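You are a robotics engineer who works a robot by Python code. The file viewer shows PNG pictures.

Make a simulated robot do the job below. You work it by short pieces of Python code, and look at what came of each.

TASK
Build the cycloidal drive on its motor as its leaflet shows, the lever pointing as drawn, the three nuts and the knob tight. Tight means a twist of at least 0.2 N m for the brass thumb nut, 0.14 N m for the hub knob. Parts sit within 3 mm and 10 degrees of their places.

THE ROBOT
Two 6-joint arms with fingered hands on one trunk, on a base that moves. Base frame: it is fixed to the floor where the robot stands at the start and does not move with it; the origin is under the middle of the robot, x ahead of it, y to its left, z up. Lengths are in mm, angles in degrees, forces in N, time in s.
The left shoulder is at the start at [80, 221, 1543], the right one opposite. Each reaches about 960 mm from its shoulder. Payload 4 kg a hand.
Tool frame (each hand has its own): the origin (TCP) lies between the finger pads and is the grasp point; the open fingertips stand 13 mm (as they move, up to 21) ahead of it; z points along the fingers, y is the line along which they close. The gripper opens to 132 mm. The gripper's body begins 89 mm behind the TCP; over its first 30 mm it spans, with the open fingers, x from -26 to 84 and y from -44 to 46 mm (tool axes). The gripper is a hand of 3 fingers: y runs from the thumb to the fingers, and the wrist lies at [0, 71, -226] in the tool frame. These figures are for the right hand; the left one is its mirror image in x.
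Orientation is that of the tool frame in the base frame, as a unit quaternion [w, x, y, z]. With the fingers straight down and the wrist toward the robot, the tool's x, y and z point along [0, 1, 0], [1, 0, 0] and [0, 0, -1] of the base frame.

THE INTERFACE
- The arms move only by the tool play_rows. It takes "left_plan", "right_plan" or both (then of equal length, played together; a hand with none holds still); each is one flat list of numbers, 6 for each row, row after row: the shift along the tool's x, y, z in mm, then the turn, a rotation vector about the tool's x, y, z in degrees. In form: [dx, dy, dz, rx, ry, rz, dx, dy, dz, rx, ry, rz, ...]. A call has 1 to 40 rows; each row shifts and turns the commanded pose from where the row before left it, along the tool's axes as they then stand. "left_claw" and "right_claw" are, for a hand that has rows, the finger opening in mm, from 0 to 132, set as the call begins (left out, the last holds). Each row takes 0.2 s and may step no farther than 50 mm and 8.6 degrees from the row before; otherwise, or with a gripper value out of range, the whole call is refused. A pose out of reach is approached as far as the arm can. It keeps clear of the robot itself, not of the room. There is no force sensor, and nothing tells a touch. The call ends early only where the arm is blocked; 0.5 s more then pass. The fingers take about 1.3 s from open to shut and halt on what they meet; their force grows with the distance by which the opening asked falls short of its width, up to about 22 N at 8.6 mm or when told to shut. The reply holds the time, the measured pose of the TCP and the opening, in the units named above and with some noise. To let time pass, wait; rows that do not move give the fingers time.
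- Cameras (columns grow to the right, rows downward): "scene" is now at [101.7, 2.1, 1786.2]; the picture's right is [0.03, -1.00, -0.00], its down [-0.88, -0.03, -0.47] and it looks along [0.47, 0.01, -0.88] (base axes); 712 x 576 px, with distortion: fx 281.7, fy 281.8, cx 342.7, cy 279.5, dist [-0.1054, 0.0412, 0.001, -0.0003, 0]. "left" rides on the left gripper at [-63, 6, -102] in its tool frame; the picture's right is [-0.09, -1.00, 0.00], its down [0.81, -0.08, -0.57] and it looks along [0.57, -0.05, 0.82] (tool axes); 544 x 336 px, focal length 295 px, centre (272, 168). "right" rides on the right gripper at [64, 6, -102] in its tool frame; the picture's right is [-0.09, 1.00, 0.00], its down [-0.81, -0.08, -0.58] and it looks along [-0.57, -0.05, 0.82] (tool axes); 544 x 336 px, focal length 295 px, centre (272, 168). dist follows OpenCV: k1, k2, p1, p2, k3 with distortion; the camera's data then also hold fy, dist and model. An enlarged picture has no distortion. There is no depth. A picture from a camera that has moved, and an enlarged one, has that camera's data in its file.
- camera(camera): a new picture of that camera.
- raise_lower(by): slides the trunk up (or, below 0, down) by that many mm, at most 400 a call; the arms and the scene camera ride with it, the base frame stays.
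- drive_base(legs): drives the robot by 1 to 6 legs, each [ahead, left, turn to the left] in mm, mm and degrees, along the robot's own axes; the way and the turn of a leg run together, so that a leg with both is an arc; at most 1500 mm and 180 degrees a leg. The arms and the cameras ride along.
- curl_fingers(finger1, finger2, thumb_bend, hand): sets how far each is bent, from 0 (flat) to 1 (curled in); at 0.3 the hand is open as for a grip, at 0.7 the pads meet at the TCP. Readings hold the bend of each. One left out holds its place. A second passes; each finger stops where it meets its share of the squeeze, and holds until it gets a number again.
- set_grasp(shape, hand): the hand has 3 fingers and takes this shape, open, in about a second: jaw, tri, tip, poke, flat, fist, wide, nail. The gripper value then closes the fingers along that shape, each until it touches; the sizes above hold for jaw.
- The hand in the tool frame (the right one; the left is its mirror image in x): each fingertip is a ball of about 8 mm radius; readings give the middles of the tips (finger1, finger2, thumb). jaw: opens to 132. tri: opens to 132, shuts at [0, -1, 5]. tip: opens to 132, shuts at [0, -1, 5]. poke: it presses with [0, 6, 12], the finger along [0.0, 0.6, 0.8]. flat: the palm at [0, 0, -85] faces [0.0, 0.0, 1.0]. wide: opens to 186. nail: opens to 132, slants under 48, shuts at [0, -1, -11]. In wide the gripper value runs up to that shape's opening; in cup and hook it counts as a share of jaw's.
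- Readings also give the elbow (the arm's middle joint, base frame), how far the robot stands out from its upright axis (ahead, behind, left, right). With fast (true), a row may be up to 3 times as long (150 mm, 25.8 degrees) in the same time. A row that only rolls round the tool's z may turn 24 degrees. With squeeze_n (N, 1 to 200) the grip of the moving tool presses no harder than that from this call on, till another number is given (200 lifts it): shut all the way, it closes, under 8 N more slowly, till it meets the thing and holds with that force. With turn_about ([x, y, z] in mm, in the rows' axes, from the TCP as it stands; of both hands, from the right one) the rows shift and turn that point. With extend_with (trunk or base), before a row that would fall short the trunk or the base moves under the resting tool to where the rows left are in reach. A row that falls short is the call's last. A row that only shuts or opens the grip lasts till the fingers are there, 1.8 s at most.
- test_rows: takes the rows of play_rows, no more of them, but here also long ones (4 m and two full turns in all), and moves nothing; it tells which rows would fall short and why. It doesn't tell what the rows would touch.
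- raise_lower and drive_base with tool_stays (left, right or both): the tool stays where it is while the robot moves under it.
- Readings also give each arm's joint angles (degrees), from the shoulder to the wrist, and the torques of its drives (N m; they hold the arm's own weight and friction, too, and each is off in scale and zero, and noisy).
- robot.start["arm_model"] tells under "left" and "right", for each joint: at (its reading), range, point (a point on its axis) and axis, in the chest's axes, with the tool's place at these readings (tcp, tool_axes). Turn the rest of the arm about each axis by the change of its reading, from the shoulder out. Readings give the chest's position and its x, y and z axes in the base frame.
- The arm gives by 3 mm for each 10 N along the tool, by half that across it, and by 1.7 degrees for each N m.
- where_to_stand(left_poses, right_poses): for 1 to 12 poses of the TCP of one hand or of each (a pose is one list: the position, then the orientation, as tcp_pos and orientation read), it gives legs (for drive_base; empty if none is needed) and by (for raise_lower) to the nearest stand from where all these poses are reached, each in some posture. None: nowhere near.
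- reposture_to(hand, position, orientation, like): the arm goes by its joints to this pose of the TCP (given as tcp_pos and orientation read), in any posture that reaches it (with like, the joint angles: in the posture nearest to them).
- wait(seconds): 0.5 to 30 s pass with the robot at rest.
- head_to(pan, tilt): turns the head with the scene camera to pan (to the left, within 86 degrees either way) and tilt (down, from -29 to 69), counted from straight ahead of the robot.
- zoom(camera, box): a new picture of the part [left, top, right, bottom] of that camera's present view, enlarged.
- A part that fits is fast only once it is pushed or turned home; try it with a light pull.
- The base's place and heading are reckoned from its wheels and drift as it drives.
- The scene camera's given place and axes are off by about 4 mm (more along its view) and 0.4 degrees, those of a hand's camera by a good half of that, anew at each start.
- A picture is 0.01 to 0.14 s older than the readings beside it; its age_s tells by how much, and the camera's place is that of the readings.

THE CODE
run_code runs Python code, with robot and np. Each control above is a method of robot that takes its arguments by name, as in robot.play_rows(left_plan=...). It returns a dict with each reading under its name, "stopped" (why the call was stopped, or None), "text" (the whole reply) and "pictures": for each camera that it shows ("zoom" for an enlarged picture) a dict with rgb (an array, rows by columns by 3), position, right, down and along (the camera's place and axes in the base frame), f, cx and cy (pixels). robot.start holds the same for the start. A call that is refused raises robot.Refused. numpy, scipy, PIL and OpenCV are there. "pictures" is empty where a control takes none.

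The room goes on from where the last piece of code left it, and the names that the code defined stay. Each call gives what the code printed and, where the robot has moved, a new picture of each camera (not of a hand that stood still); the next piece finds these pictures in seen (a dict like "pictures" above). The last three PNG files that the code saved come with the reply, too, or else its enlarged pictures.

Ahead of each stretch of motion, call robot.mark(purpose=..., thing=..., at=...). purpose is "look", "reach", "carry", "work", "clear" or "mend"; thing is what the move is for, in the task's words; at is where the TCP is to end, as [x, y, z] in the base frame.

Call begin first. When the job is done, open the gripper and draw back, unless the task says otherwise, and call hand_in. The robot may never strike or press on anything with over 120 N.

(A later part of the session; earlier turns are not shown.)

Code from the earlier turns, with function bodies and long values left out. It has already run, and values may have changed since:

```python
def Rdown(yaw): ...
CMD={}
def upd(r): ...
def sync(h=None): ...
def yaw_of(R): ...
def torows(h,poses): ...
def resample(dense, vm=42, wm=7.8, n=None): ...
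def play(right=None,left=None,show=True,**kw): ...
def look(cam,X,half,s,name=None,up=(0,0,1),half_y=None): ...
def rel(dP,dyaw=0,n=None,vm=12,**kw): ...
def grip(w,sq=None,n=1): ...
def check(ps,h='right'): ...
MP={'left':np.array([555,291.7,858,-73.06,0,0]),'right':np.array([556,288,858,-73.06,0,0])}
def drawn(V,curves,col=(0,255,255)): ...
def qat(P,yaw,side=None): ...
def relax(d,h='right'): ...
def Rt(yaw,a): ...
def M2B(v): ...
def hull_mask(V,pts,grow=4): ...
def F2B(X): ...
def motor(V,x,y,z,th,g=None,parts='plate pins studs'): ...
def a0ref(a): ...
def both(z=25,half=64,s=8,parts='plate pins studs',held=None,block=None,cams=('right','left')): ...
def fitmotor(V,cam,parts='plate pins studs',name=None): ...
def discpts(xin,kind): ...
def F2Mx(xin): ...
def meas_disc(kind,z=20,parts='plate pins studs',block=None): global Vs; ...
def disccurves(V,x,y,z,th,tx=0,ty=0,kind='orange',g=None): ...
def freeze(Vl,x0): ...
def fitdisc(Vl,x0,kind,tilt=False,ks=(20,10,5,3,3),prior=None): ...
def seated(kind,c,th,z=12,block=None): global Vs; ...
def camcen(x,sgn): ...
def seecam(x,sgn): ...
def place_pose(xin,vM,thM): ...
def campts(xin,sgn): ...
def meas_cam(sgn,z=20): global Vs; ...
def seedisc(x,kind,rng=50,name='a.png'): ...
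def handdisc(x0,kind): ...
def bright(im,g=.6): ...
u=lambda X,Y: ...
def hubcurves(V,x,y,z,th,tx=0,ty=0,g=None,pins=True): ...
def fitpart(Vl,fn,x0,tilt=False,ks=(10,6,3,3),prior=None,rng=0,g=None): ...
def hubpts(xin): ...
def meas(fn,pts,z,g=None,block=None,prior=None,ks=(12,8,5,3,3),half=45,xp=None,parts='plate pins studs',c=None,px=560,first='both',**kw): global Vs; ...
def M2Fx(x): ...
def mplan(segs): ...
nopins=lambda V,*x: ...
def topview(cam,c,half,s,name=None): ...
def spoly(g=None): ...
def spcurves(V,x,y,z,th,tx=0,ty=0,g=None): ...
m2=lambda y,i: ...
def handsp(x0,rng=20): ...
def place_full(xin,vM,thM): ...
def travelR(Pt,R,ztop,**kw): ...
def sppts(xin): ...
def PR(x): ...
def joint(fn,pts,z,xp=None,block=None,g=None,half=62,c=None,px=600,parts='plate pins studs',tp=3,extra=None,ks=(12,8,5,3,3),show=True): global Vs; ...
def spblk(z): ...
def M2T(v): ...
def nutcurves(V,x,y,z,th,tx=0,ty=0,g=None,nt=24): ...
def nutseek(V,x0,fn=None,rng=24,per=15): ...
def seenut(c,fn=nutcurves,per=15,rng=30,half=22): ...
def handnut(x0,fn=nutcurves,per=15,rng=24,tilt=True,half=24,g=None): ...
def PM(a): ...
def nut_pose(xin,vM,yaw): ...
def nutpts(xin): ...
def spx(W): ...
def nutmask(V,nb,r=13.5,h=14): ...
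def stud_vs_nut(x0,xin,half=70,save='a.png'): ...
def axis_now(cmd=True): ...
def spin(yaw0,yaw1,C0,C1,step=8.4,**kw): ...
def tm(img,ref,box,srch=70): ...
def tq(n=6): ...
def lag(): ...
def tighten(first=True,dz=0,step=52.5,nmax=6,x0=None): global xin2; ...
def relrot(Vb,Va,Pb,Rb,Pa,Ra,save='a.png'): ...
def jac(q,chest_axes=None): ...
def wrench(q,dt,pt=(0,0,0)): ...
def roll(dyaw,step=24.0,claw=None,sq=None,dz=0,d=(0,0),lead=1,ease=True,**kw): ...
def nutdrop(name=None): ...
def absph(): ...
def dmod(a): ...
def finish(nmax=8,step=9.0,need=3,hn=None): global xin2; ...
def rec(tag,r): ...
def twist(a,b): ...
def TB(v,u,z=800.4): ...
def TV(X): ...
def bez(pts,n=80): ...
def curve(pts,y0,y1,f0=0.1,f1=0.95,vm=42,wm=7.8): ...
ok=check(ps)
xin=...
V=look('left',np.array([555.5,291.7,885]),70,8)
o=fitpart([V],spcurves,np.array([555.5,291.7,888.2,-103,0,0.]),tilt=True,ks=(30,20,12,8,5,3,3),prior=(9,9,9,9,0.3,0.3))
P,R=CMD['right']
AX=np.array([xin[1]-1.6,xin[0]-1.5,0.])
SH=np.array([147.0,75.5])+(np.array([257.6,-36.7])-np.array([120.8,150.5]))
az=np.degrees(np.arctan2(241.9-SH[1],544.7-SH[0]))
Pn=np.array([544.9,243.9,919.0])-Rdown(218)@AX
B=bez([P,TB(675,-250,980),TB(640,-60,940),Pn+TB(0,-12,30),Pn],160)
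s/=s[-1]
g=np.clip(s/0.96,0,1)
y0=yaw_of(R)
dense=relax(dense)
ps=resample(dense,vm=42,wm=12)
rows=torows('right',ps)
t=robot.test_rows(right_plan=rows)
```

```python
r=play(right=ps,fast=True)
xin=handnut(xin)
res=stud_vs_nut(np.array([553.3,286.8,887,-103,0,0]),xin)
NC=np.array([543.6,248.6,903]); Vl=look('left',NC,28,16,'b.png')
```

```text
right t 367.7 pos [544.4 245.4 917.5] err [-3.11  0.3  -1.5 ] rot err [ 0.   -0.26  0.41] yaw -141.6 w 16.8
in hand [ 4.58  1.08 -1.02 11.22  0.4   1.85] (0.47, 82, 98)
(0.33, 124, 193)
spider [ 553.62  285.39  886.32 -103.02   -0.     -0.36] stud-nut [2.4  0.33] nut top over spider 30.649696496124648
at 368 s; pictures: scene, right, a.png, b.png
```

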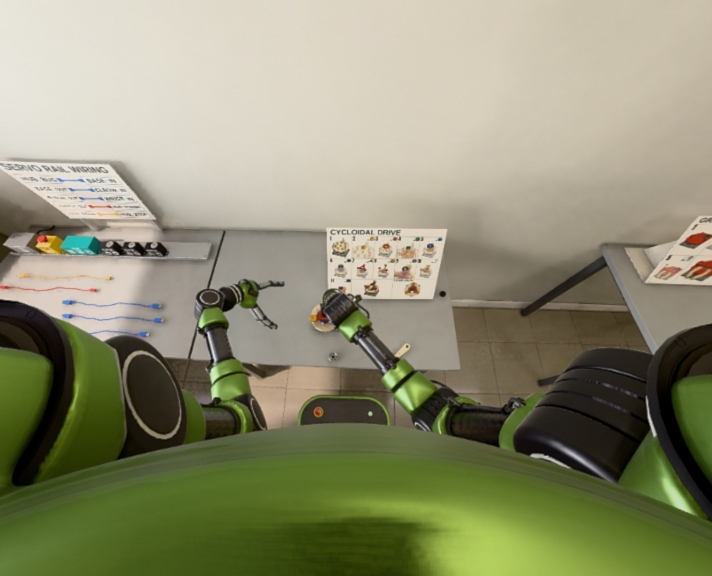

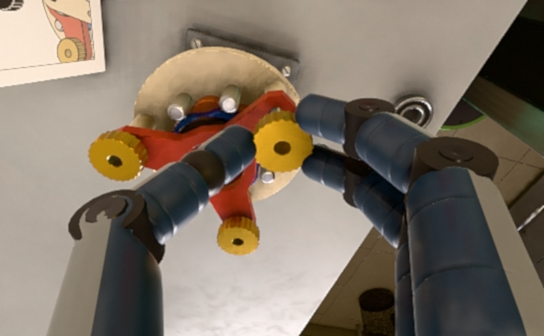

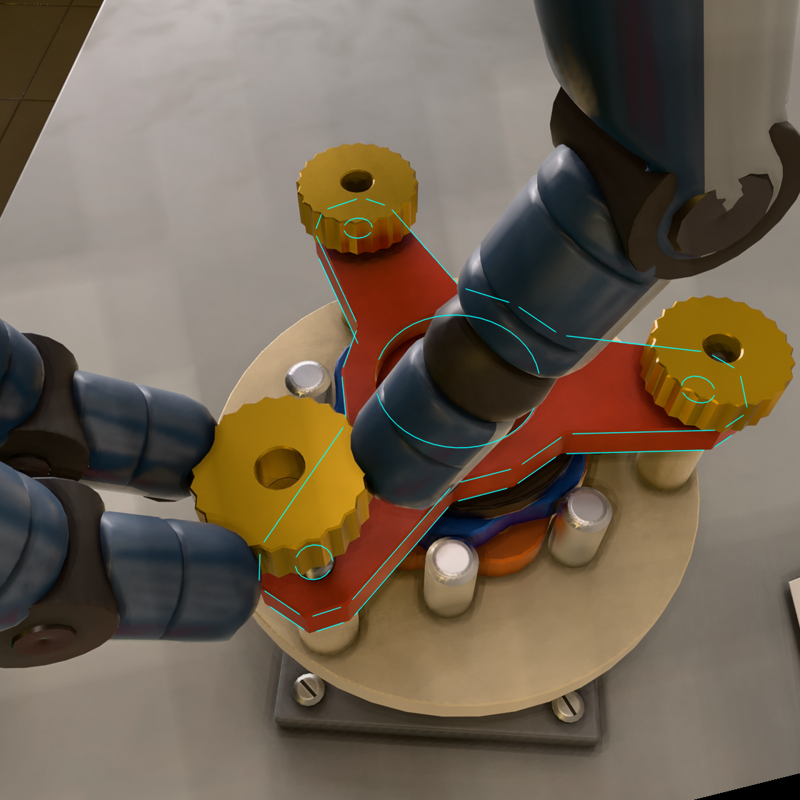

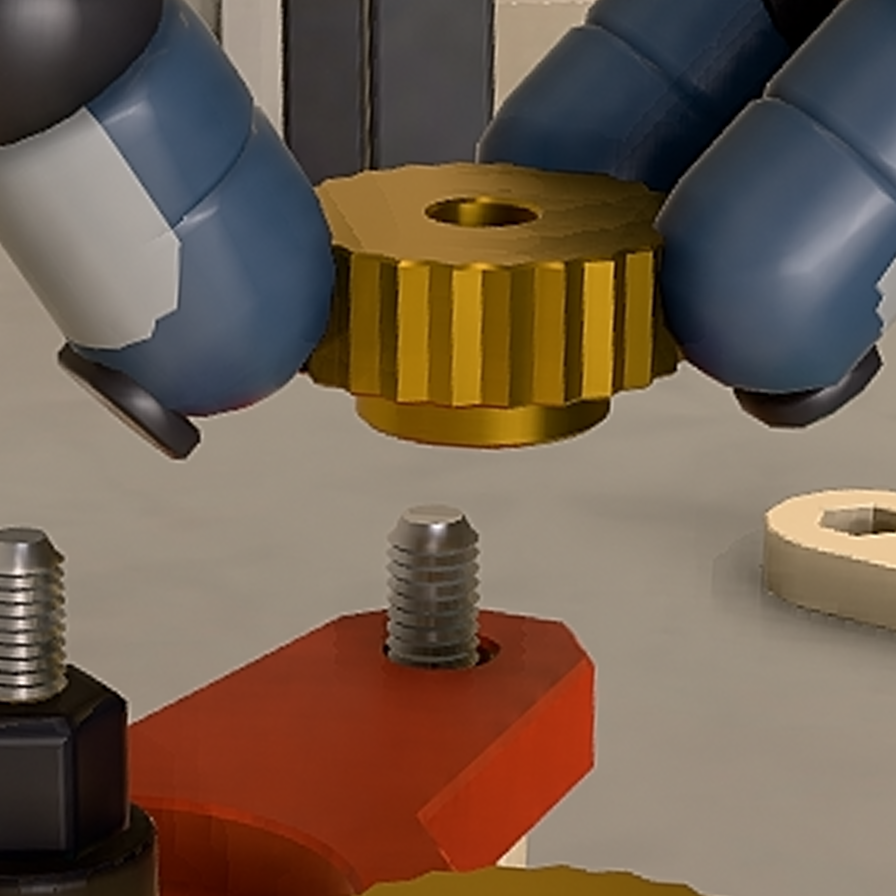

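```python
r=rel(TB(3.0,-0.4,-5.3),n=2)
res=stud_vs_nut(res[0],xin)
Vl=look('left',NC,28,16,'b.png')
```

```text
right t 368.5 pos [548.  244.8 914.1] err [-2.5  -0.81  0.4 ] rot err [-0.05 -0.1   0.3 ] yaw -141.7 w 16.8
(0.3, 94, 160)
spider [ 553.6   286.3   886.86 -102.94   -0.3    -0.26] stud-nut [-1.01  1.31] nut top over spider 25.04978976767063
at 368 s; pictures: scene, right, a.png, b.png
```

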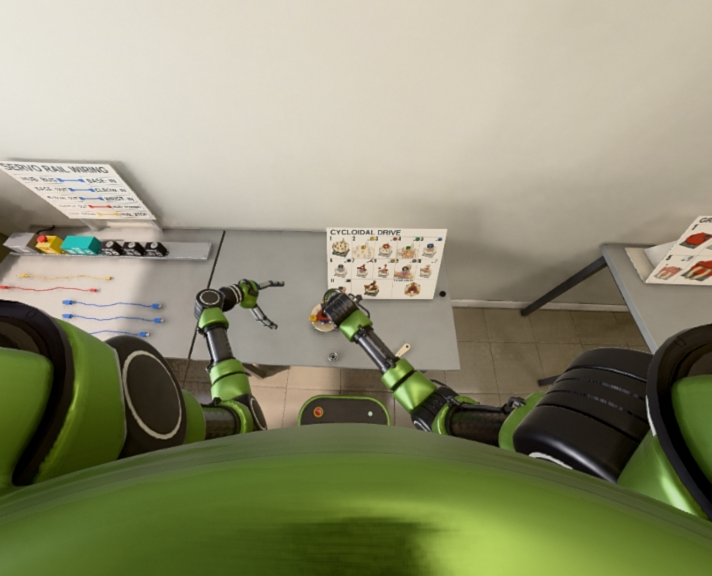

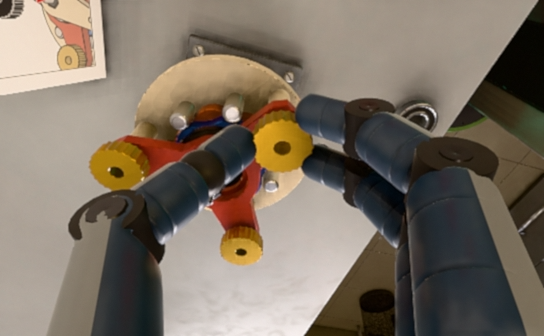

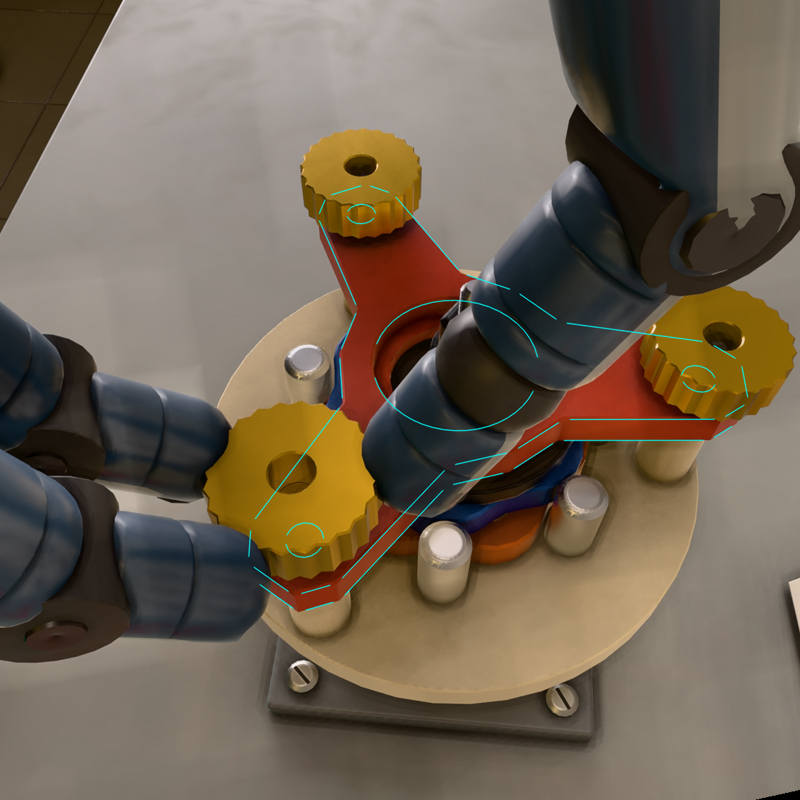

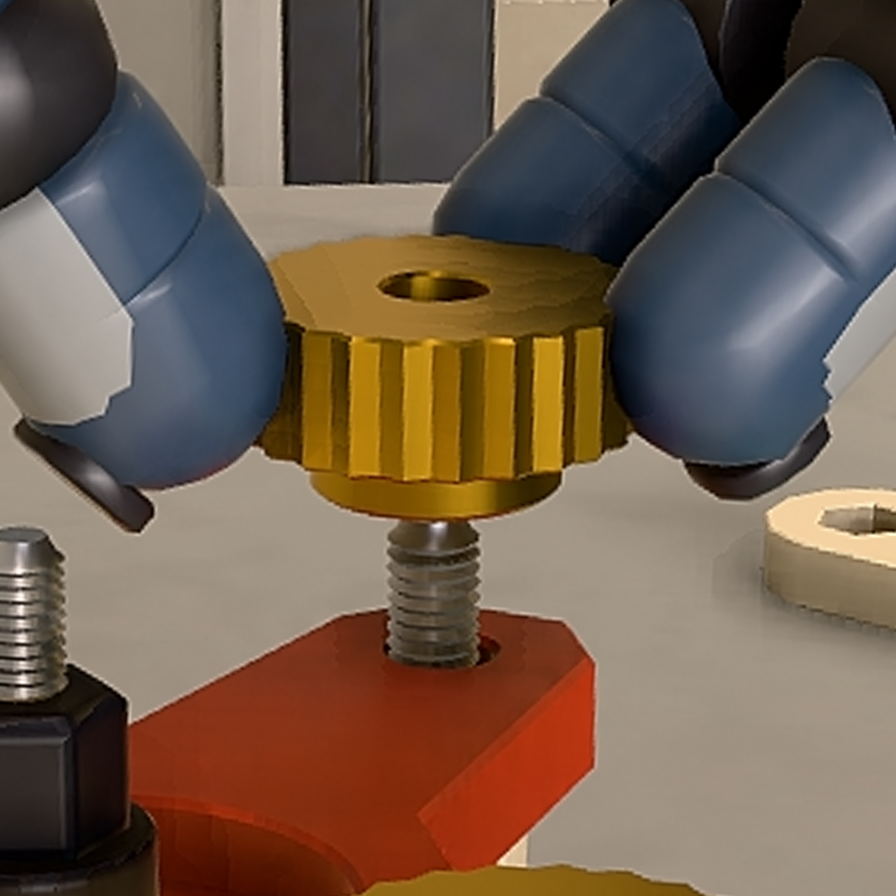

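```python
P,R=CMD['right']; d=TB(0,1.1,0)
r=play(right=[(P+d+[0,0,z],R) for z in (-0.8,-2.5,-5,-7.5,-9.0)])
xin=handnut(xin)
res=stud_vs_nut(res[0],xin)
Vl=look('left',NC,28,16,'b.png')
AX=np.array([xin[1]-1.6,xin[0]-1.5,0.]); print(AX,axis_now(),axis_now(False))
```

```text
right t 369.6 pos [547.2 243.6 904.7] err [-2.97 -3.06  0.  ] rot err [-0.05 -0.1   0.3 ] yaw -141.7 w 16.8
in hand [ 4.74  1.12 -0.41 11.35  0.99  1.28] (0.29, 82, 98)
(0.33, 86, 145)
spider [ 553.83  286.14  886.68 -102.97   -0.38   -0.35] stud-nut [-0.91  0.52] nut top over spider 18.191265489577404
[-0.48  3.24  0.  ] [547.32 245.04 904.7 ] [544.36 241.97 904.7 ]
at 370 s; pictures: scene, right, a.png, b.png
```

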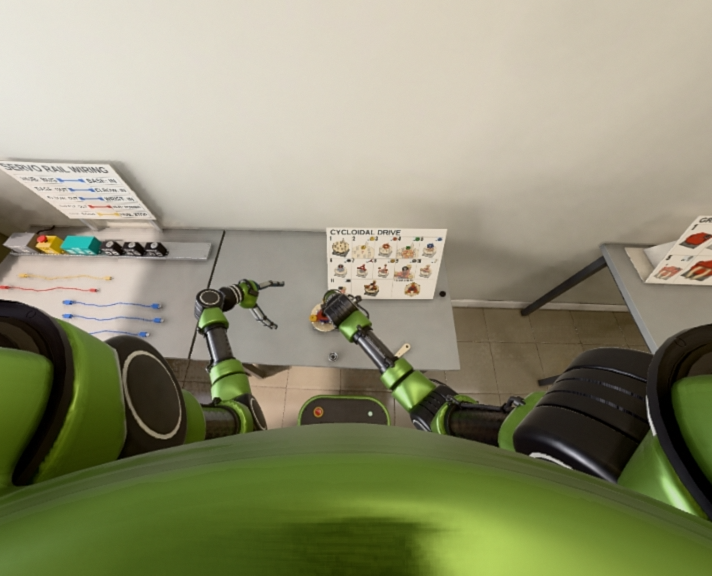

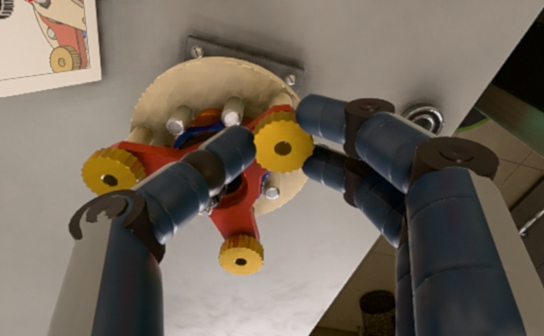

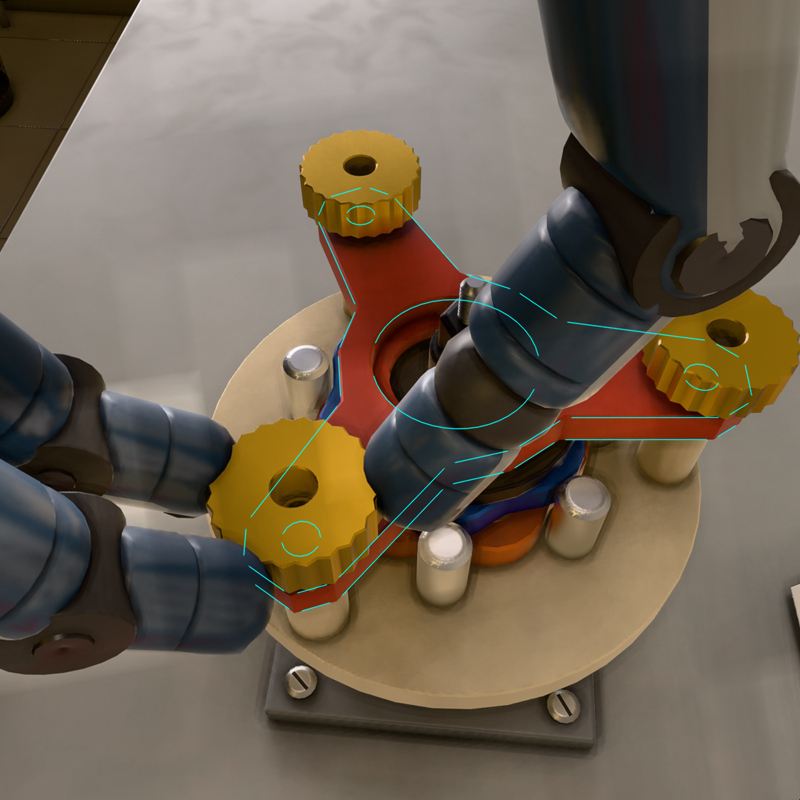

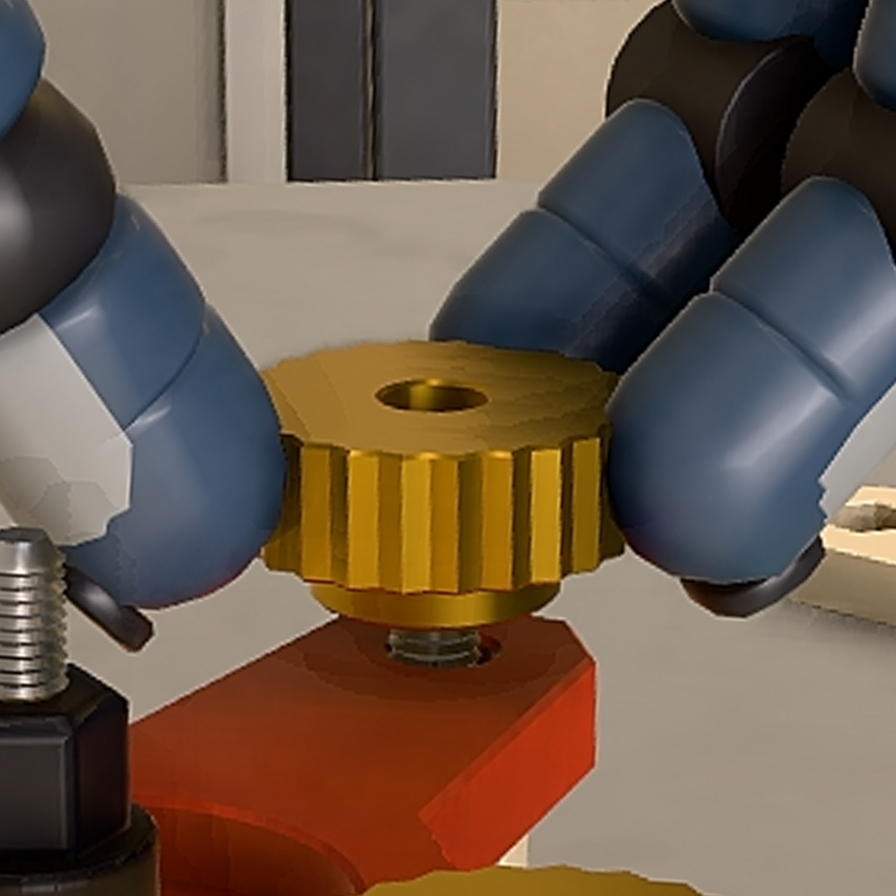

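```python
REF=Vl['rgb'].copy(); BOXA=(365,368,500,425); BOXB=(400,700,640,860)
def nutdrop(name=None,k=15.3):
    V=look('left',NC,28,16,name)
    a,qa=tm(V['rgb'],REF,BOXA,120); b,qb=tm(V['rgb'],REF,BOXB,60)
    d=a-b; print('nut drop mm',round(d[1]/k,2),'side',round(d[0]/16,2),round(qa,2),round(qb,2)); return d[1]/k
robot.mark(purpose='work',thing='brass thumb nut',at=[545,243,903])
r=roll(-330,step=16,lead=0,dz=-1.0,d=(-1.0,-0.9))
nutdrop('b.png'); xin2=handnut(xin)
```

```text
t 374.8 stopped None axis [544.66 242.46 904.79] cmd [546.32 244.14 903.7 ] yaw -111.68 lag 0.32 w 16.8 tq 0.16 left [10.0, -340.0]
nut drop mm 1.54 side 3.26 0.38 1.0
in hand [ 4.48  1.66  0.19 15.76  1.63 -0.55] (0.32, 80, 97)
at 375 s; pictures: scene, right, b.png, a.png
```

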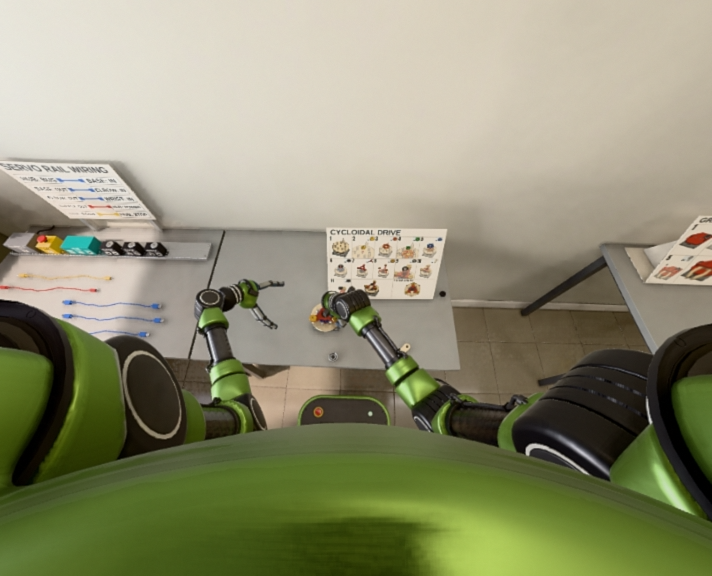

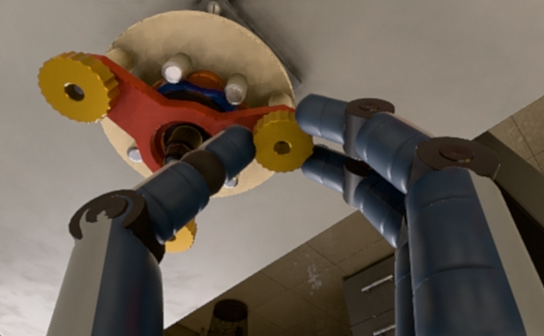

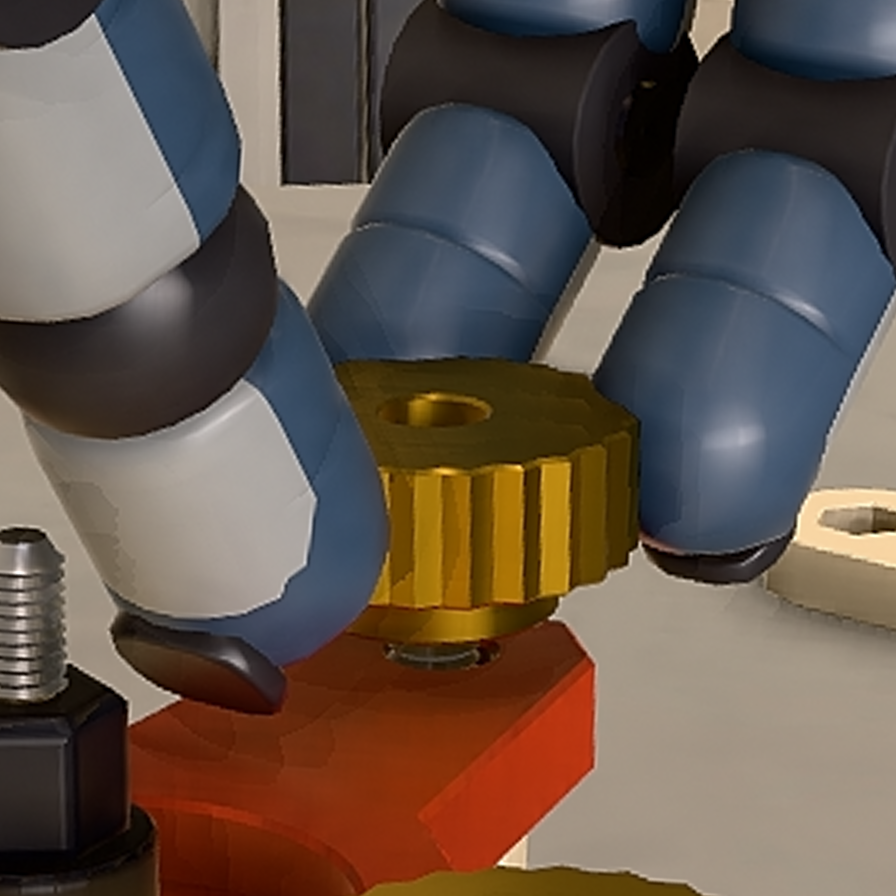

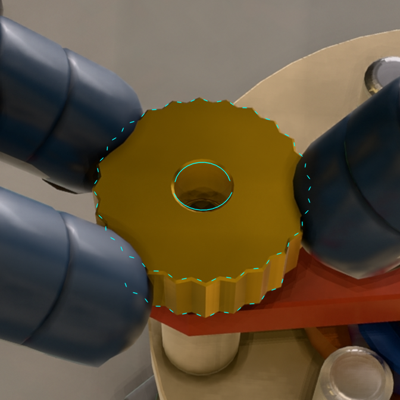

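```python
REF=look('left',NC,28,16)['rgb'].copy(); BOXA=(385,385,510,440)
Cw=axis_now()[:2]+np.array([-0.3,-0.3]); AX=np.array([0.0,1.9,0]); d=Cw-axis_now()[:2]
for k,dz in enumerate((-0.5,-0.5,-0.3)):
    r=roll(332,claw=29,sq=200,dz=dz,d=d); d=(0,0)
    xin2=handnut(np.r_[3,1.6,-1,0,0,0])
    r=roll(-332,step=18,claw=0,sq=10); dr=nutdrop('b.png')
    if dr<0.92*(k+1)-0.35 or r['stopped']: break
xin2=handnut(xin2)
```

```text
t 379.8 stopped None axis [544.45 242.47 903.39] cmd [546.02 243.84 903.2 ] yaw -139.8 lag 0.2 w 30.4 tq -0.07 left [340.0, -10.0]
in hand [ 2.9   2.18  1.21 12.83  0.86  1.03] (0.48, 130, 152)
t 385.3 stopped None axis [542.19 243.34 902.  ] cmd [546.02 243.84 903.2 ] yaw -111.79 lag 0.21 w 20.0 tq 0.32 left [10.0, -340.0]
nut drop mm 0.89 side 0.01 0.96 1.0
t 389.9 stopped None axis [544.15 244.07 903.01] cmd [546.02 243.84 902.7 ] yaw -139.65 lag 0.35 w 30.4 tq -0.13 left [340.0, -10.0]
in hand [2.09 2.16 0.58 0.17 0.37 1.72] (0.5, 129, 154)
t 395.6 stopped None axis [543.89 241.74 900.71] cmd [546.02 243.84 902.7 ] yaw -111.79 lag 0.21 w 18.7 tq 0.06 left [10.0, -340.0]
nut drop mm 1.83 side -0.01 0.96 1.0
t 400.3 stopped None axis [543.45 242.37 900.91] cmd [546.02 243.84 902.4 ] yaw -139.54 lag 0.46 w 31.0 tq -0.18 left [340.0, -10.0]
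in hand [1.65 2.33 0.26 0.96 0.29 1.69] (0.56, 127, 152)
t 405.7 stopped None axis [542.69 242.44 900.21] cmd [546.02 243.84 902.4 ] yaw -111.79 lag 0.21 w 18.7 tq 0.24 left [10.0, -340.0]
nut drop mm 2.71 side 0.0 0.94 1.0
in hand [ 0.82  3.23  0.34  6.4   2.   -0.38] (0.38, 82, 100)
at 406 s; pictures: scene, b.png, a.png
```

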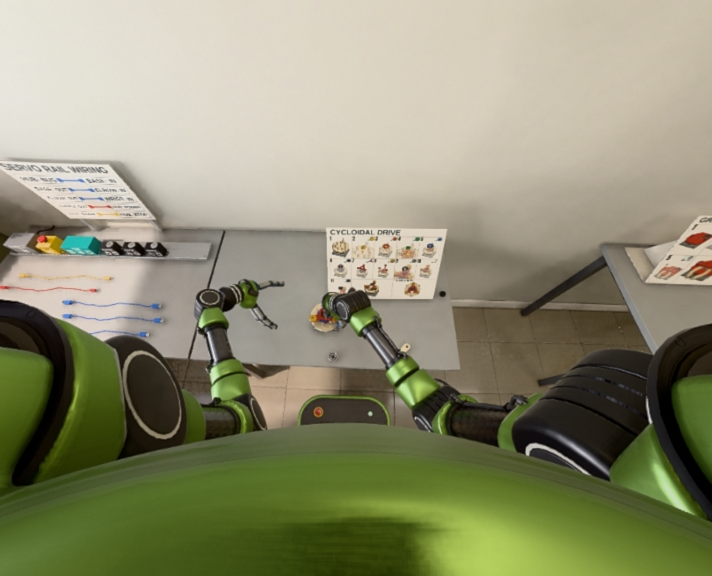

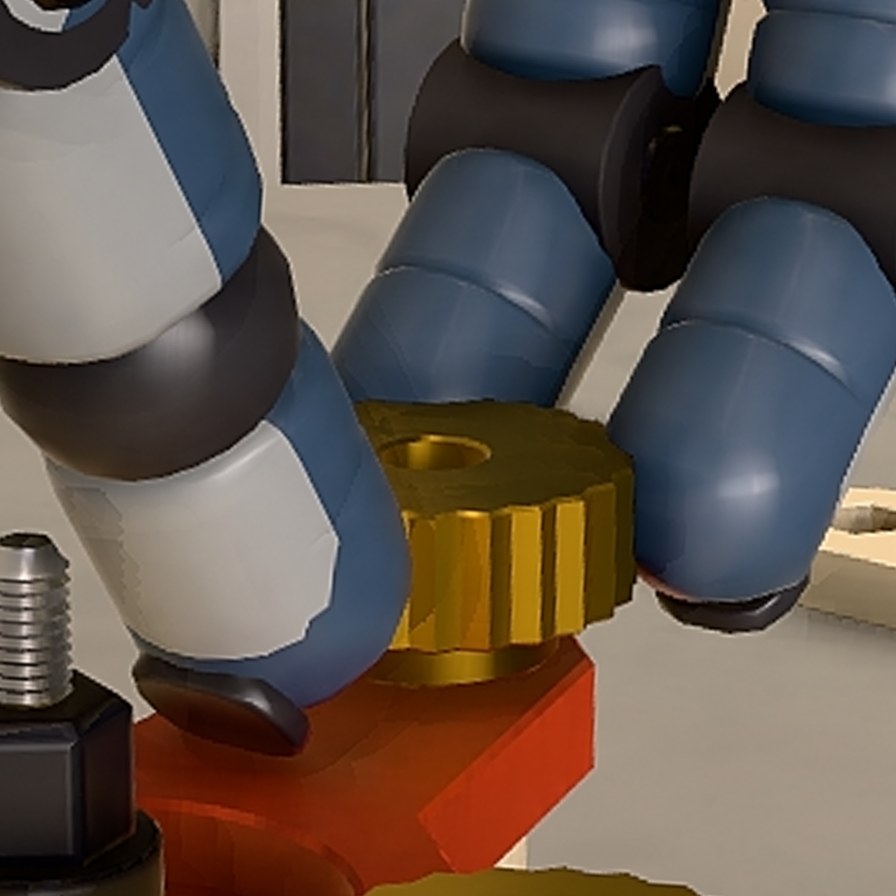

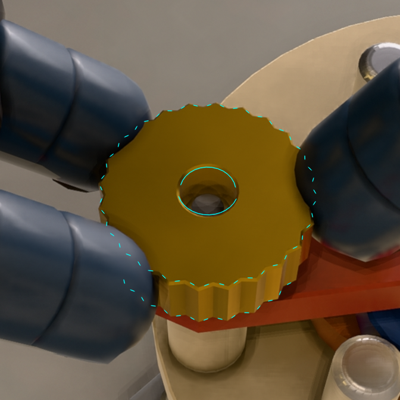

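```python
LOG=[]
r=roll(285,claw=29,sq=200,dz=1.4,d=(0.8,0.4))
xin2=handnut(np.r_[3,1.6,-1.2,0,0,0]); prev=xin2[3]
r=roll(-112.5,step=14,claw=0,sq=200,ease=False); xin2=handnut(xin2); print('slip',round(dmod(xin2[3]-prev),1)); prev=xin2[3]; rec('run',r)
for i in range(5):
    r=roll(-22.5,step=12,lead=0,ease=False); xin2=handnut(xin2); s=dmod(xin2[3]-prev); prev=xin2[3]
    print('slip',round(s,1)); rec('run',r)
    if abs(s)>2.5: break
```

```text
t 410.0 stopped None axis [544.51 242.72 904.39] cmd [546.82 244.24 903.8 ] yaw 173.35 lag 0.35 w 29.2 tq -0.09 left [290.0, -50.0]
in hand [ 3.86  1.53 -1.87  5.87 -1.08 -0.47] (0.47, 122, 145)
t 413.4 stopped None axis [543.72 243.26 901.79] cmd [546.82 244.24 903.8 ] yaw 60.93 lag 0.43 w 19.0 tq 0.42 left [180.0, -160.0]
in hand [ 3.54  0.97 -1.66  7.87  1.14  1.28] (0.33, 70, 90)
slip 2.0
   run tau [ 1.64 16.45  0.41  6.8  -1.28 -0.93  0.42] lag 0.43 ph 8.8
t 414.4 stopped None axis [542.98 245.3  902.7 ] cmd [546.82 244.24 903.8 ] yaw 39.07 lag 1.07 w 19.0 tq 0.49 left [160.0, -190.0]
in hand [ 3.59  0.92 -1.99  8.82  0.54  1.27] (0.43, 69, 89)
slip 1.0
   run tau [ 2.07 15.25  0.39  6.24 -0.98 -1.34  0.49] lag 1.07 ph 2.9
t 415.3 stopped None axis [545.32 245.03 902.7 ] cmd [546.82 244.24 903.8 ] yaw 16.26 lag 0.76 w 19.0 tq 0.57 left [130.0, -210.0]
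in hand [ 3.45  0.74 -2.45 11.55 -0.51 -0.17] (0.47, 76, 90)
slip 2.7
   run tau [ 1.64 13.75  0.44  5.97 -0.59 -1.34  0.57] lag 0.76 ph 12.8
at 415 s; pictures: scene, right, a.png
```

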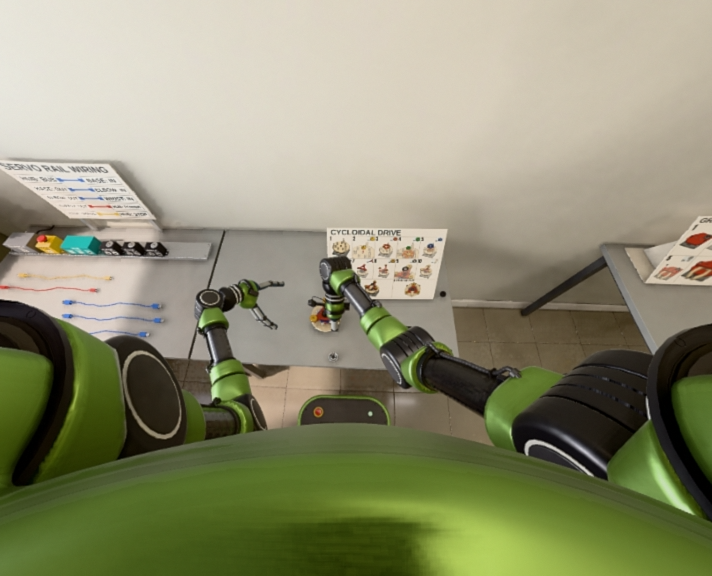

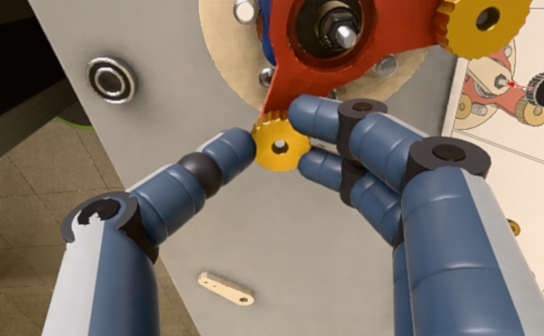

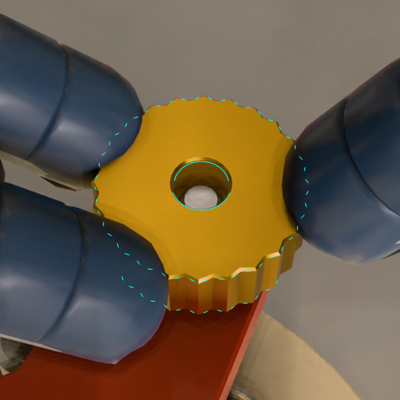

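```python
def finish(nmax=8,step=9.0,need=2,hn=None,lim=4.3):
    global xin2
    hn=hn or handnut
    a0=absph(); still=0; tot=0
    for i in range(nmax):
        r=roll(-step,step=5,lead=0,ease=False); xin2=hn(xin2); a=absph(); turned=(a0-a+2.5)%15-2.5; a0=a; tot+=turned
        rec('fin',r); print('   nut turned',round(turned,1),'total',round(tot,1))
        still=still+1 if turned<2.5 else 0
        if still>=need or abs(xin2[1]-1.6)>lim: break
    return r
r=finish(nmax=12)
```

```text
t 416.1 stopped None axis [544.88 244.44 901.9 ] cmd [546.82 244.24 903.8 ] yaw 7.22 lag 0.72 w 19.0 tq 0.48 left [120.0, -220.0]
in hand [ 3.5   0.54 -2.3  12.62 -0.46 -0.08] (0.38, 79, 91)
   fin tau [ 1.35 13.43  0.34  5.95 -0.36 -0.98  0.48] lag 0.72 ph 4.8
   nut turned 8.0 total 8.0
t 417.1 stopped None axis [545.2  244.44 902.11] cmd [546.82 244.24 903.8 ] yaw -1.78 lag 0.72 w 18.6 tq 0.76 left [120.0, -230.0]
in hand [ 3.33  0.58 -2.41 13.83 -0.84  0.01] (0.44, 81, 96)
   fin tau [ 1.23 11.59  0.33  5.45 -0.53 -1.4   0.76] lag 0.72 ph 12.0
   nut turned 7.8 total 15.8
t 418.0 stopped None axis [546.17 244.86 902.9 ] cmd [546.82 244.24 903.8 ] yaw -10.3 lag 1.2 w 18.6 tq 0.78 left [110.0, -240.0]
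in hand [ 3.48  0.62 -2.02 15.59  1.86  0.82] (0.27, 75, 94)
   fin tau [ 1.27 10.33  0.32  5.06 -0.34 -1.58  0.78] lag 1.2 ph 5.3
   nut turned 6.8 total 22.5
t 419.0 stopped None axis [546.29 244.86 902.9 ] cmd [546.82 244.24 903.8 ] yaw -19.54 lag 0.96 w 18.4 tq 0.65 left [100.0, -250.0]
in hand [ 3.44  0.48 -2.43 18.23 -0.92  0.3 ] (0.48, 84, 96)
   fin tau [ 0.29 10.03  0.39  4.15  0.29 -1.22  0.65] lag 0.96 ph 13.7
   nut turned 6.6 total 29.1
t 419.9 stopped None axis [544.97 244.09 903.7 ] cmd [546.82 244.24 903.8 ] yaw -28.51 lag 0.99 w 18.4 tq 0.52 left [90.0, -250.0]
in hand [ 3.5   0.83 -3.03 22.26  0.19  1.49] (0.46, 76, 96)
   fin tau [ 0.28  9.73  0.25  4.61  0.27 -0.82  0.52] lag 0.99 ph 8.8
   nut turned 4.9 total 34.1
t 420.9 stopped None axis [547.9  245.33 905.89] cmd [546.82 244.24 903.8 ] yaw -38.05 lag 0.45 w 16.7 tq 0.46 left [80.0, -260.0]
in hand [ 1.72 -0.66 -6.41 19.04  0.   -1.21] (0.31, 55, 71)
   fin tau [-2.18  4.38  0.43  1.96  0.26 -1.35  0.46] lag 0.45 ph 11.0
   nut turned -2.2 total 31.8
t 421.9 stopped None axis [547.89 245.21 906.61] cmd [546.82 244.24 903.8 ] yaw -47.08 lag 0.42 w 17.2 tq 0.69 left [70.0, -270.0]
in hand [ 2.85 -1.45 -6.67 26.69 -0.7  -0.49] (0.35, 54, 68)
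   fin tau [-3.12  3.52  0.42  1.59  0.95 -1.17  0.69] lag 0.42 ph 9.6
   nut turned 1.4 total 33.2
at 422 s; pictures: scene, right, a.png
```

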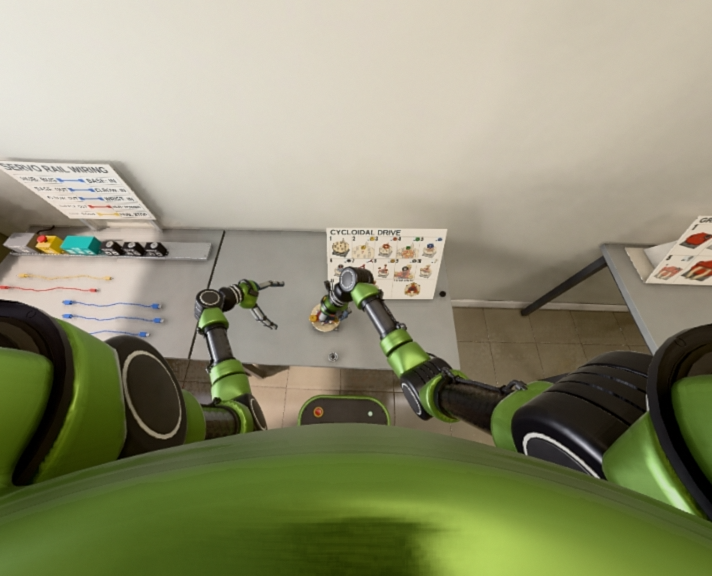

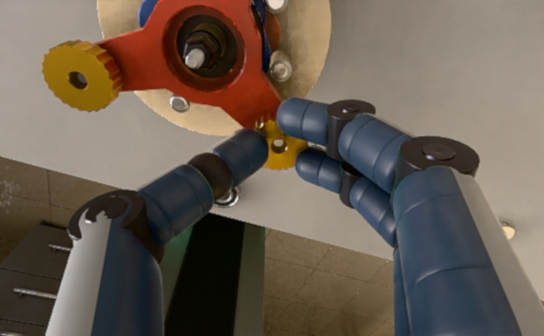

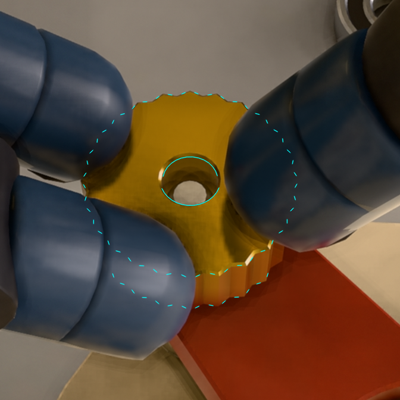

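```python
robot.mark(purpose='mend',thing='brass thumb nut',at=[545,243,902])
r=grip(30,200)
r=rel([-0.5,-0.2,-1.4],n=1)
xin2=handnut(np.r_[3,1.6,-1.0,xin2[3],0,0]); rec('open',r)
```

```text
right t 423.1 pos [542.9 246.3 903.7] err [-2.64  0.66 -0.1 ] rot err [-0.11 -0.04  0.21] yaw -47.3 w 30.5
[[12.3, 24.5, 4.5], [-12.3, 22.6, 5.0], [-0.7, -25.1, 4.2]] [0.61, 0.61, 0.61]
right t 423.7 pos [542.6 244.8 902.8] err [-2.44 -0.64  0.4 ] rot err [-0.11 -0.04  0.21] yaw -47.3 w 30.0
in hand [ 3.42  3.29 -1.24 28.    0.91 -1.4 ] (0.47, 123, 152)
   open tau [-1.05 10.95  0.25  6.28  0.47  0.04 -0.19] lag 0.21 ph 10.7
at 424 s; pictures: scene, right, a.png
```

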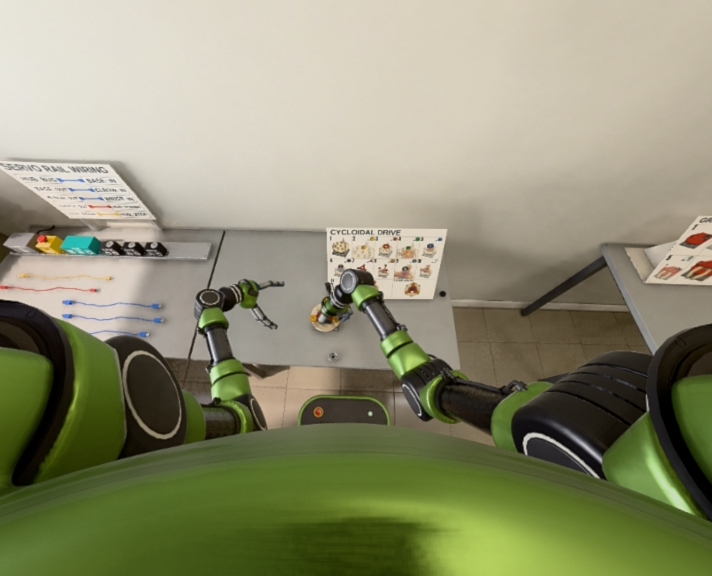

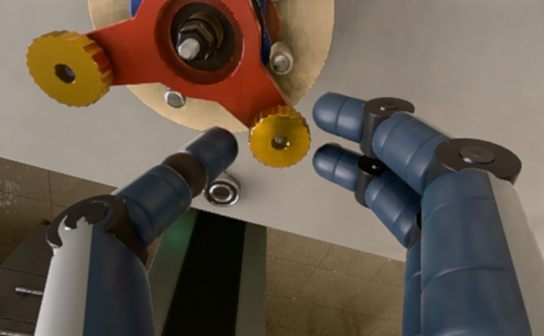

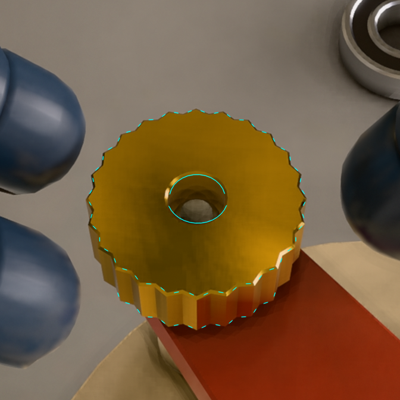

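```python
robot.mark(purpose='work',thing='brass thumb nut',at=[544,244,902])
base_=LOG[-1]
r=roll(-9,step=5,claw=0,sq=200,dz=-0.4,ease=False); xin2=handnut(xin2+[0,0,0,9,0,0]); rec('load',r); print(twist(LOG[-1],base_))
a0=absph(); still=0
for i in range(6):
    r=roll(-8,step=4,lead=0,ease=False); xin2=handnut(xin2); rec('load',r); a=absph(); turned=(a0-a+2.5)%15-2.5; a0=a
    print('   turned',round(turned,1),'twist',twist(LOG[-1],base_))
    if xin2[2]<-2.6 or abs(xin2[1]-1.6)>4.8: break
    if i>=2 and lag()>1.1 and turned<4: break
```

```text
t 425.3 stopped None axis [544.46 243.63 901.91] cmd [546.32 244.04 902.  ] yaw -55.92 lag 0.58 w 17.2 tq -0.12 left [60.0, -280.0]
in hand [ 4.4   3.83 -0.21 35.07  1.17  2.21] (0.33, 84, 99)
   load tau [ 0.56 11.67  0.44  7.44 -0.06  0.51 -0.12] lag 0.58 ph 9.1
(np.float64(0.271), np.float64(1.5), array([-0.54,  0.34,  0.37]))
t 426.2 stopped None axis [542.34 244.   900.91] cmd [546.32 244.04 902.  ] yaw -63.65 lag 0.85 w 17.5 tq 0.0 left [50.0, -290.0]
in hand [ 4.38  3.83  0.28 41.34  1.75 -0.35] (0.37, 71, 97)
   load tau [ 0.71 10.72  0.34  7.37 -0.32  0.59  0.  ] lag 0.85 ph 7.7
   turned 1.5 twist (np.float64(0.465), np.float64(1.8), array([-0.79,  0.41,  0.59]))
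t 427.1 stopped None axis [542.6 244.1 901. ] cmd [546.32 244.04 902.  ] yaw -71.58 lag 0.92 w 17.5 tq -0.04 left [50.0, -300.0]
in hand [ 4.37  3.62 -0.11 41.65  0.87  1.78] (0.33, 80, 98)
   load tau [ 1.43 10.09  0.46  7.26 -0.68  0.57 -0.04] lag 0.92 ph 0.1
   turned 7.6 twist (np.float64(0.504), np.float64(2.5), array([-1.12,  0.58,  0.68]))
t 427.9 stopped None axis [543.25 244.43 901.91] cmd [546.32 244.04 902.  ] yaw -79.44 lag 1.06 w 17.5 tq -0.03 left [40.0, -310.0]
in hand [ 4.33  3.54 -0.4  42.61  1.23  1.75] (0.47, 78, 96)
   load tau [ 1.44 10.45  0.27  8.28 -0.6   0.66 -0.03] lag 1.06 ph 8.2
   turned 6.9 twist (np.float64(0.605), np.float64(3.2), array([-0.94,  0.74,  0.83]))
t 428.9 stopped None axis [543.49 243.8  901.61] cmd [546.32 244.04 902.  ] yaw -87.36 lag 1.14 w 17.6 tq -0.07 left [30.0, -310.0]
in hand [ 4.23  3.19 -0.39 44.88  1.5   0.93] (0.43, 74, 95)
   load tau [ 1.35  9.58  0.42  8.11 -0.72  0.65 -0.07] lag 1.14 ph 2.5
   turned 5.6 twist (np.float64(0.66), np.float64(4.1), array([-0.94,  0.95,  0.95]))
t 429.9 stopped None axis [545.41 244.81 900.7 ] cmd [546.32 244.04 902.  ] yaw -95.85 lag 0.65 w 17.0 tq 0.36 left [20.0, -320.0]
in hand [ 3.93  1.25 -0.32 54.05  1.72 -0.11] (0.39, 72, 90)
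   load tau [-1.25  6.68  0.44  6.74  0.34 -0.43  0.36] lag 0.65 ph 3.2
   turned -0.7 twist (np.float64(0.556), np.float64(-1.3), array([-0.76, -0.3 ,  0.46]))
t 430.8 stopped None axis [545.95 243.65 901.29] cmd [546.32 244.04 902.  ] yaw -103.67 lag 0.83 w 17.0 tq 0.62 left [10.0, -330.0]
in hand [ 4.03  0.17 -0.49 61.61  1.52 -0.22] (0.37, 70, 86)
   load tau [-2.29  6.69  0.35  6.96  0.83 -0.37  0.62] lag 0.83 ph 2.9
   turned 0.3 twist (np.float64(0.763), np.float64(-2.4), array([-0.48, -0.55,  0.59]))
at 431 s; pictures: scene, right, a.png
```

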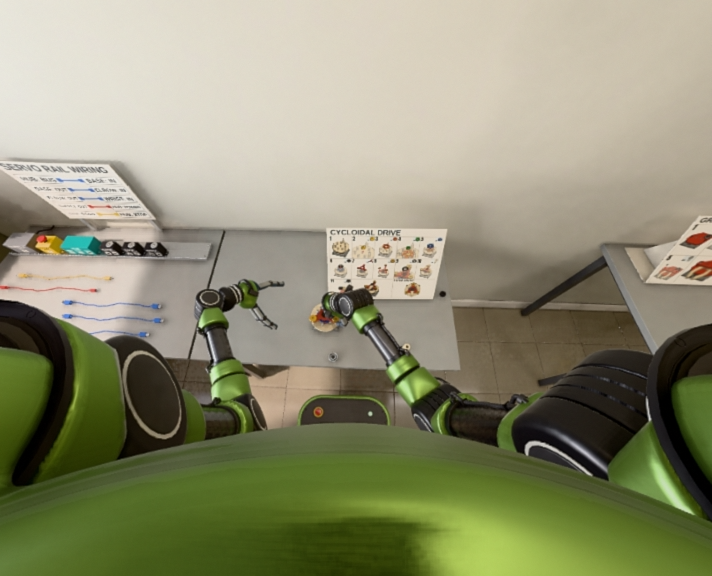

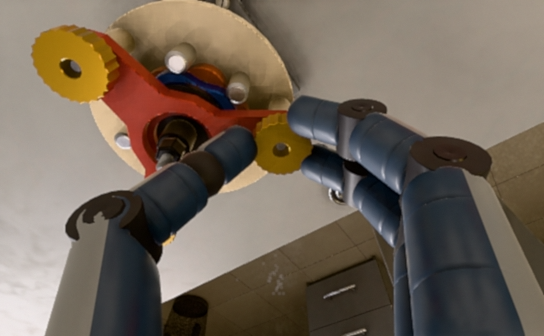

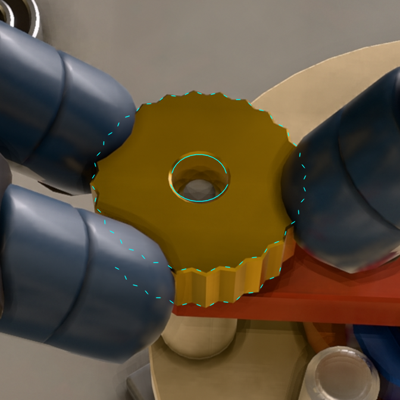

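```python
robot.mark(purpose='clear',thing='brass thumb nut',at=[545,243,915])
r=grip(34,200); xin2=handnut(np.r_[3,2.5,-0.8,xin2[3],0,0]); rec('free',r); print('twist',twist(LOG[-2],LOG[-1]))
for y in (-25,-40,-70,-100): print(y,qat(np.array([599,303,902.]),y))
print('in-hand offset',xin2[:3],'axis cmd',axis_now())
```

```text
right t 432.4 pos [544.1 244.6 902.5] err [-2.7  -1.28  0.5 ] rot err [-0.03 -0.23  0.36] yaw -104.1 w 33.6
[[11.9, 24.6, 5.3], [-12.2, 23.7, 5.9], [0.0, -26.0, 4.1]] [0.6, 0.6, 0.6]
in hand [ 2.83  2.55 -0.69 62.58  1.63  0.14] (0.52, 119, 154)
   free tau [-0.73  8.75  0.3   6.76  0.13  0.38 -0.14] lag 0.36 ph 3.4
twist (np.float64(0.467), np.float64(-4.3), array([-0.45, -0.99,  0.16]))
-25 (-78, array([-28.,  34.,  33.,  38., -84.,  61.]), np.float64(0.0))
-40 (-93, array([-28.,  28.,  43.,  41., -79.,  74.]), np.float64(0.0))
-70 (-123, array([-28.,  20.,  56.,  41., -63., 101.]), np.float64(0.0))
-100 (-153, array([-31.,  15.,  64.,  28., -46., 135.]), np.float64(0.0))
in-hand offset [ 2.83  2.55 -0.69] axis cmd [546.32 244.04 902.  ]
at 432 s; pictures: scene, right, a.png
```

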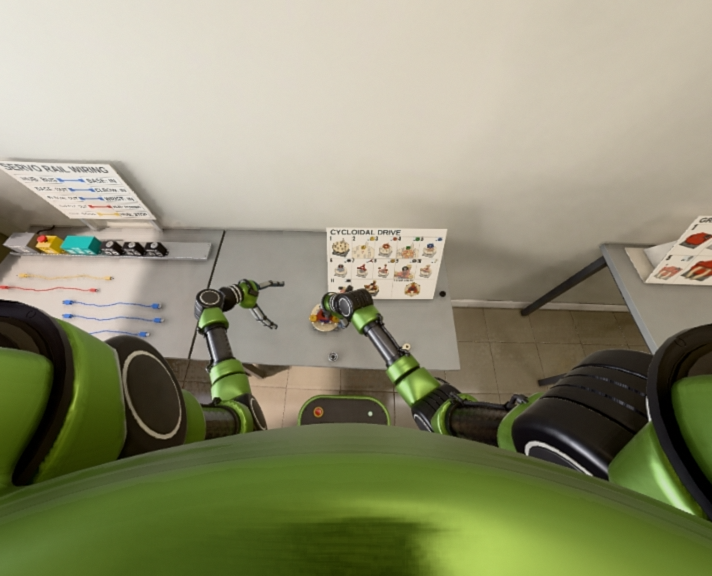

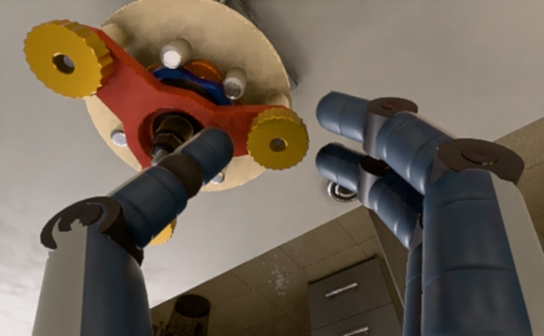

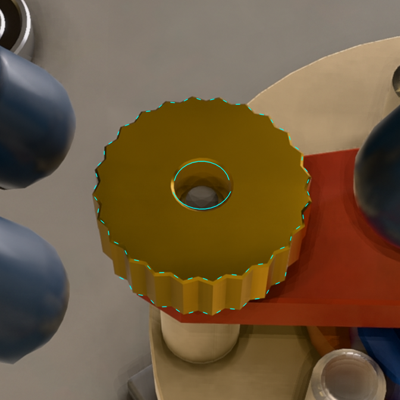

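```python
robot.mark(purpose='reach',thing='brass thumb nut',at=[601,304,902])
P,R=CMD['right']; Pn=np.array([601.6,303.7,918.])-Rdown(-30)@AX
ps=curve([P,P+[0,0,50],(P+Pn)/2+[0,0,36]+TB(8,-10,0),Pn+[0,0,30],Pn],yaw_of(R),-30,f0=0.15,f1=0.9,vm=22)
print(len(ps),check(ps)); print(np.array([np.r_[p[0],yaw_of(p[1])] for p in ps]).round(0))
```

```text
14 True
[[ 547.  246.  906. -104.]
 [ 549.  247.  919. -104.]
 [ 556.  252.  933.  -98.]
 [ 561.  257.  938.  -91.]
 [ 566.  261.  941.  -83.]
 [ 570.  265.  942.  -76.]
 [ 574.  269.  943.  -68.]
 [ 578.  274.  944.  -61.]
 [ 582.  278.  943.  -53.]
 [ 587.  284.  942.  -46.]
 [ 591.  290.  940.  -38.]
 [ 597.  299.  933.  -31.]
 [ 600.  304.  922.  -30.]
 [ 600.  305.  918.  -30.]]
at 432 s; pictures: scene
```

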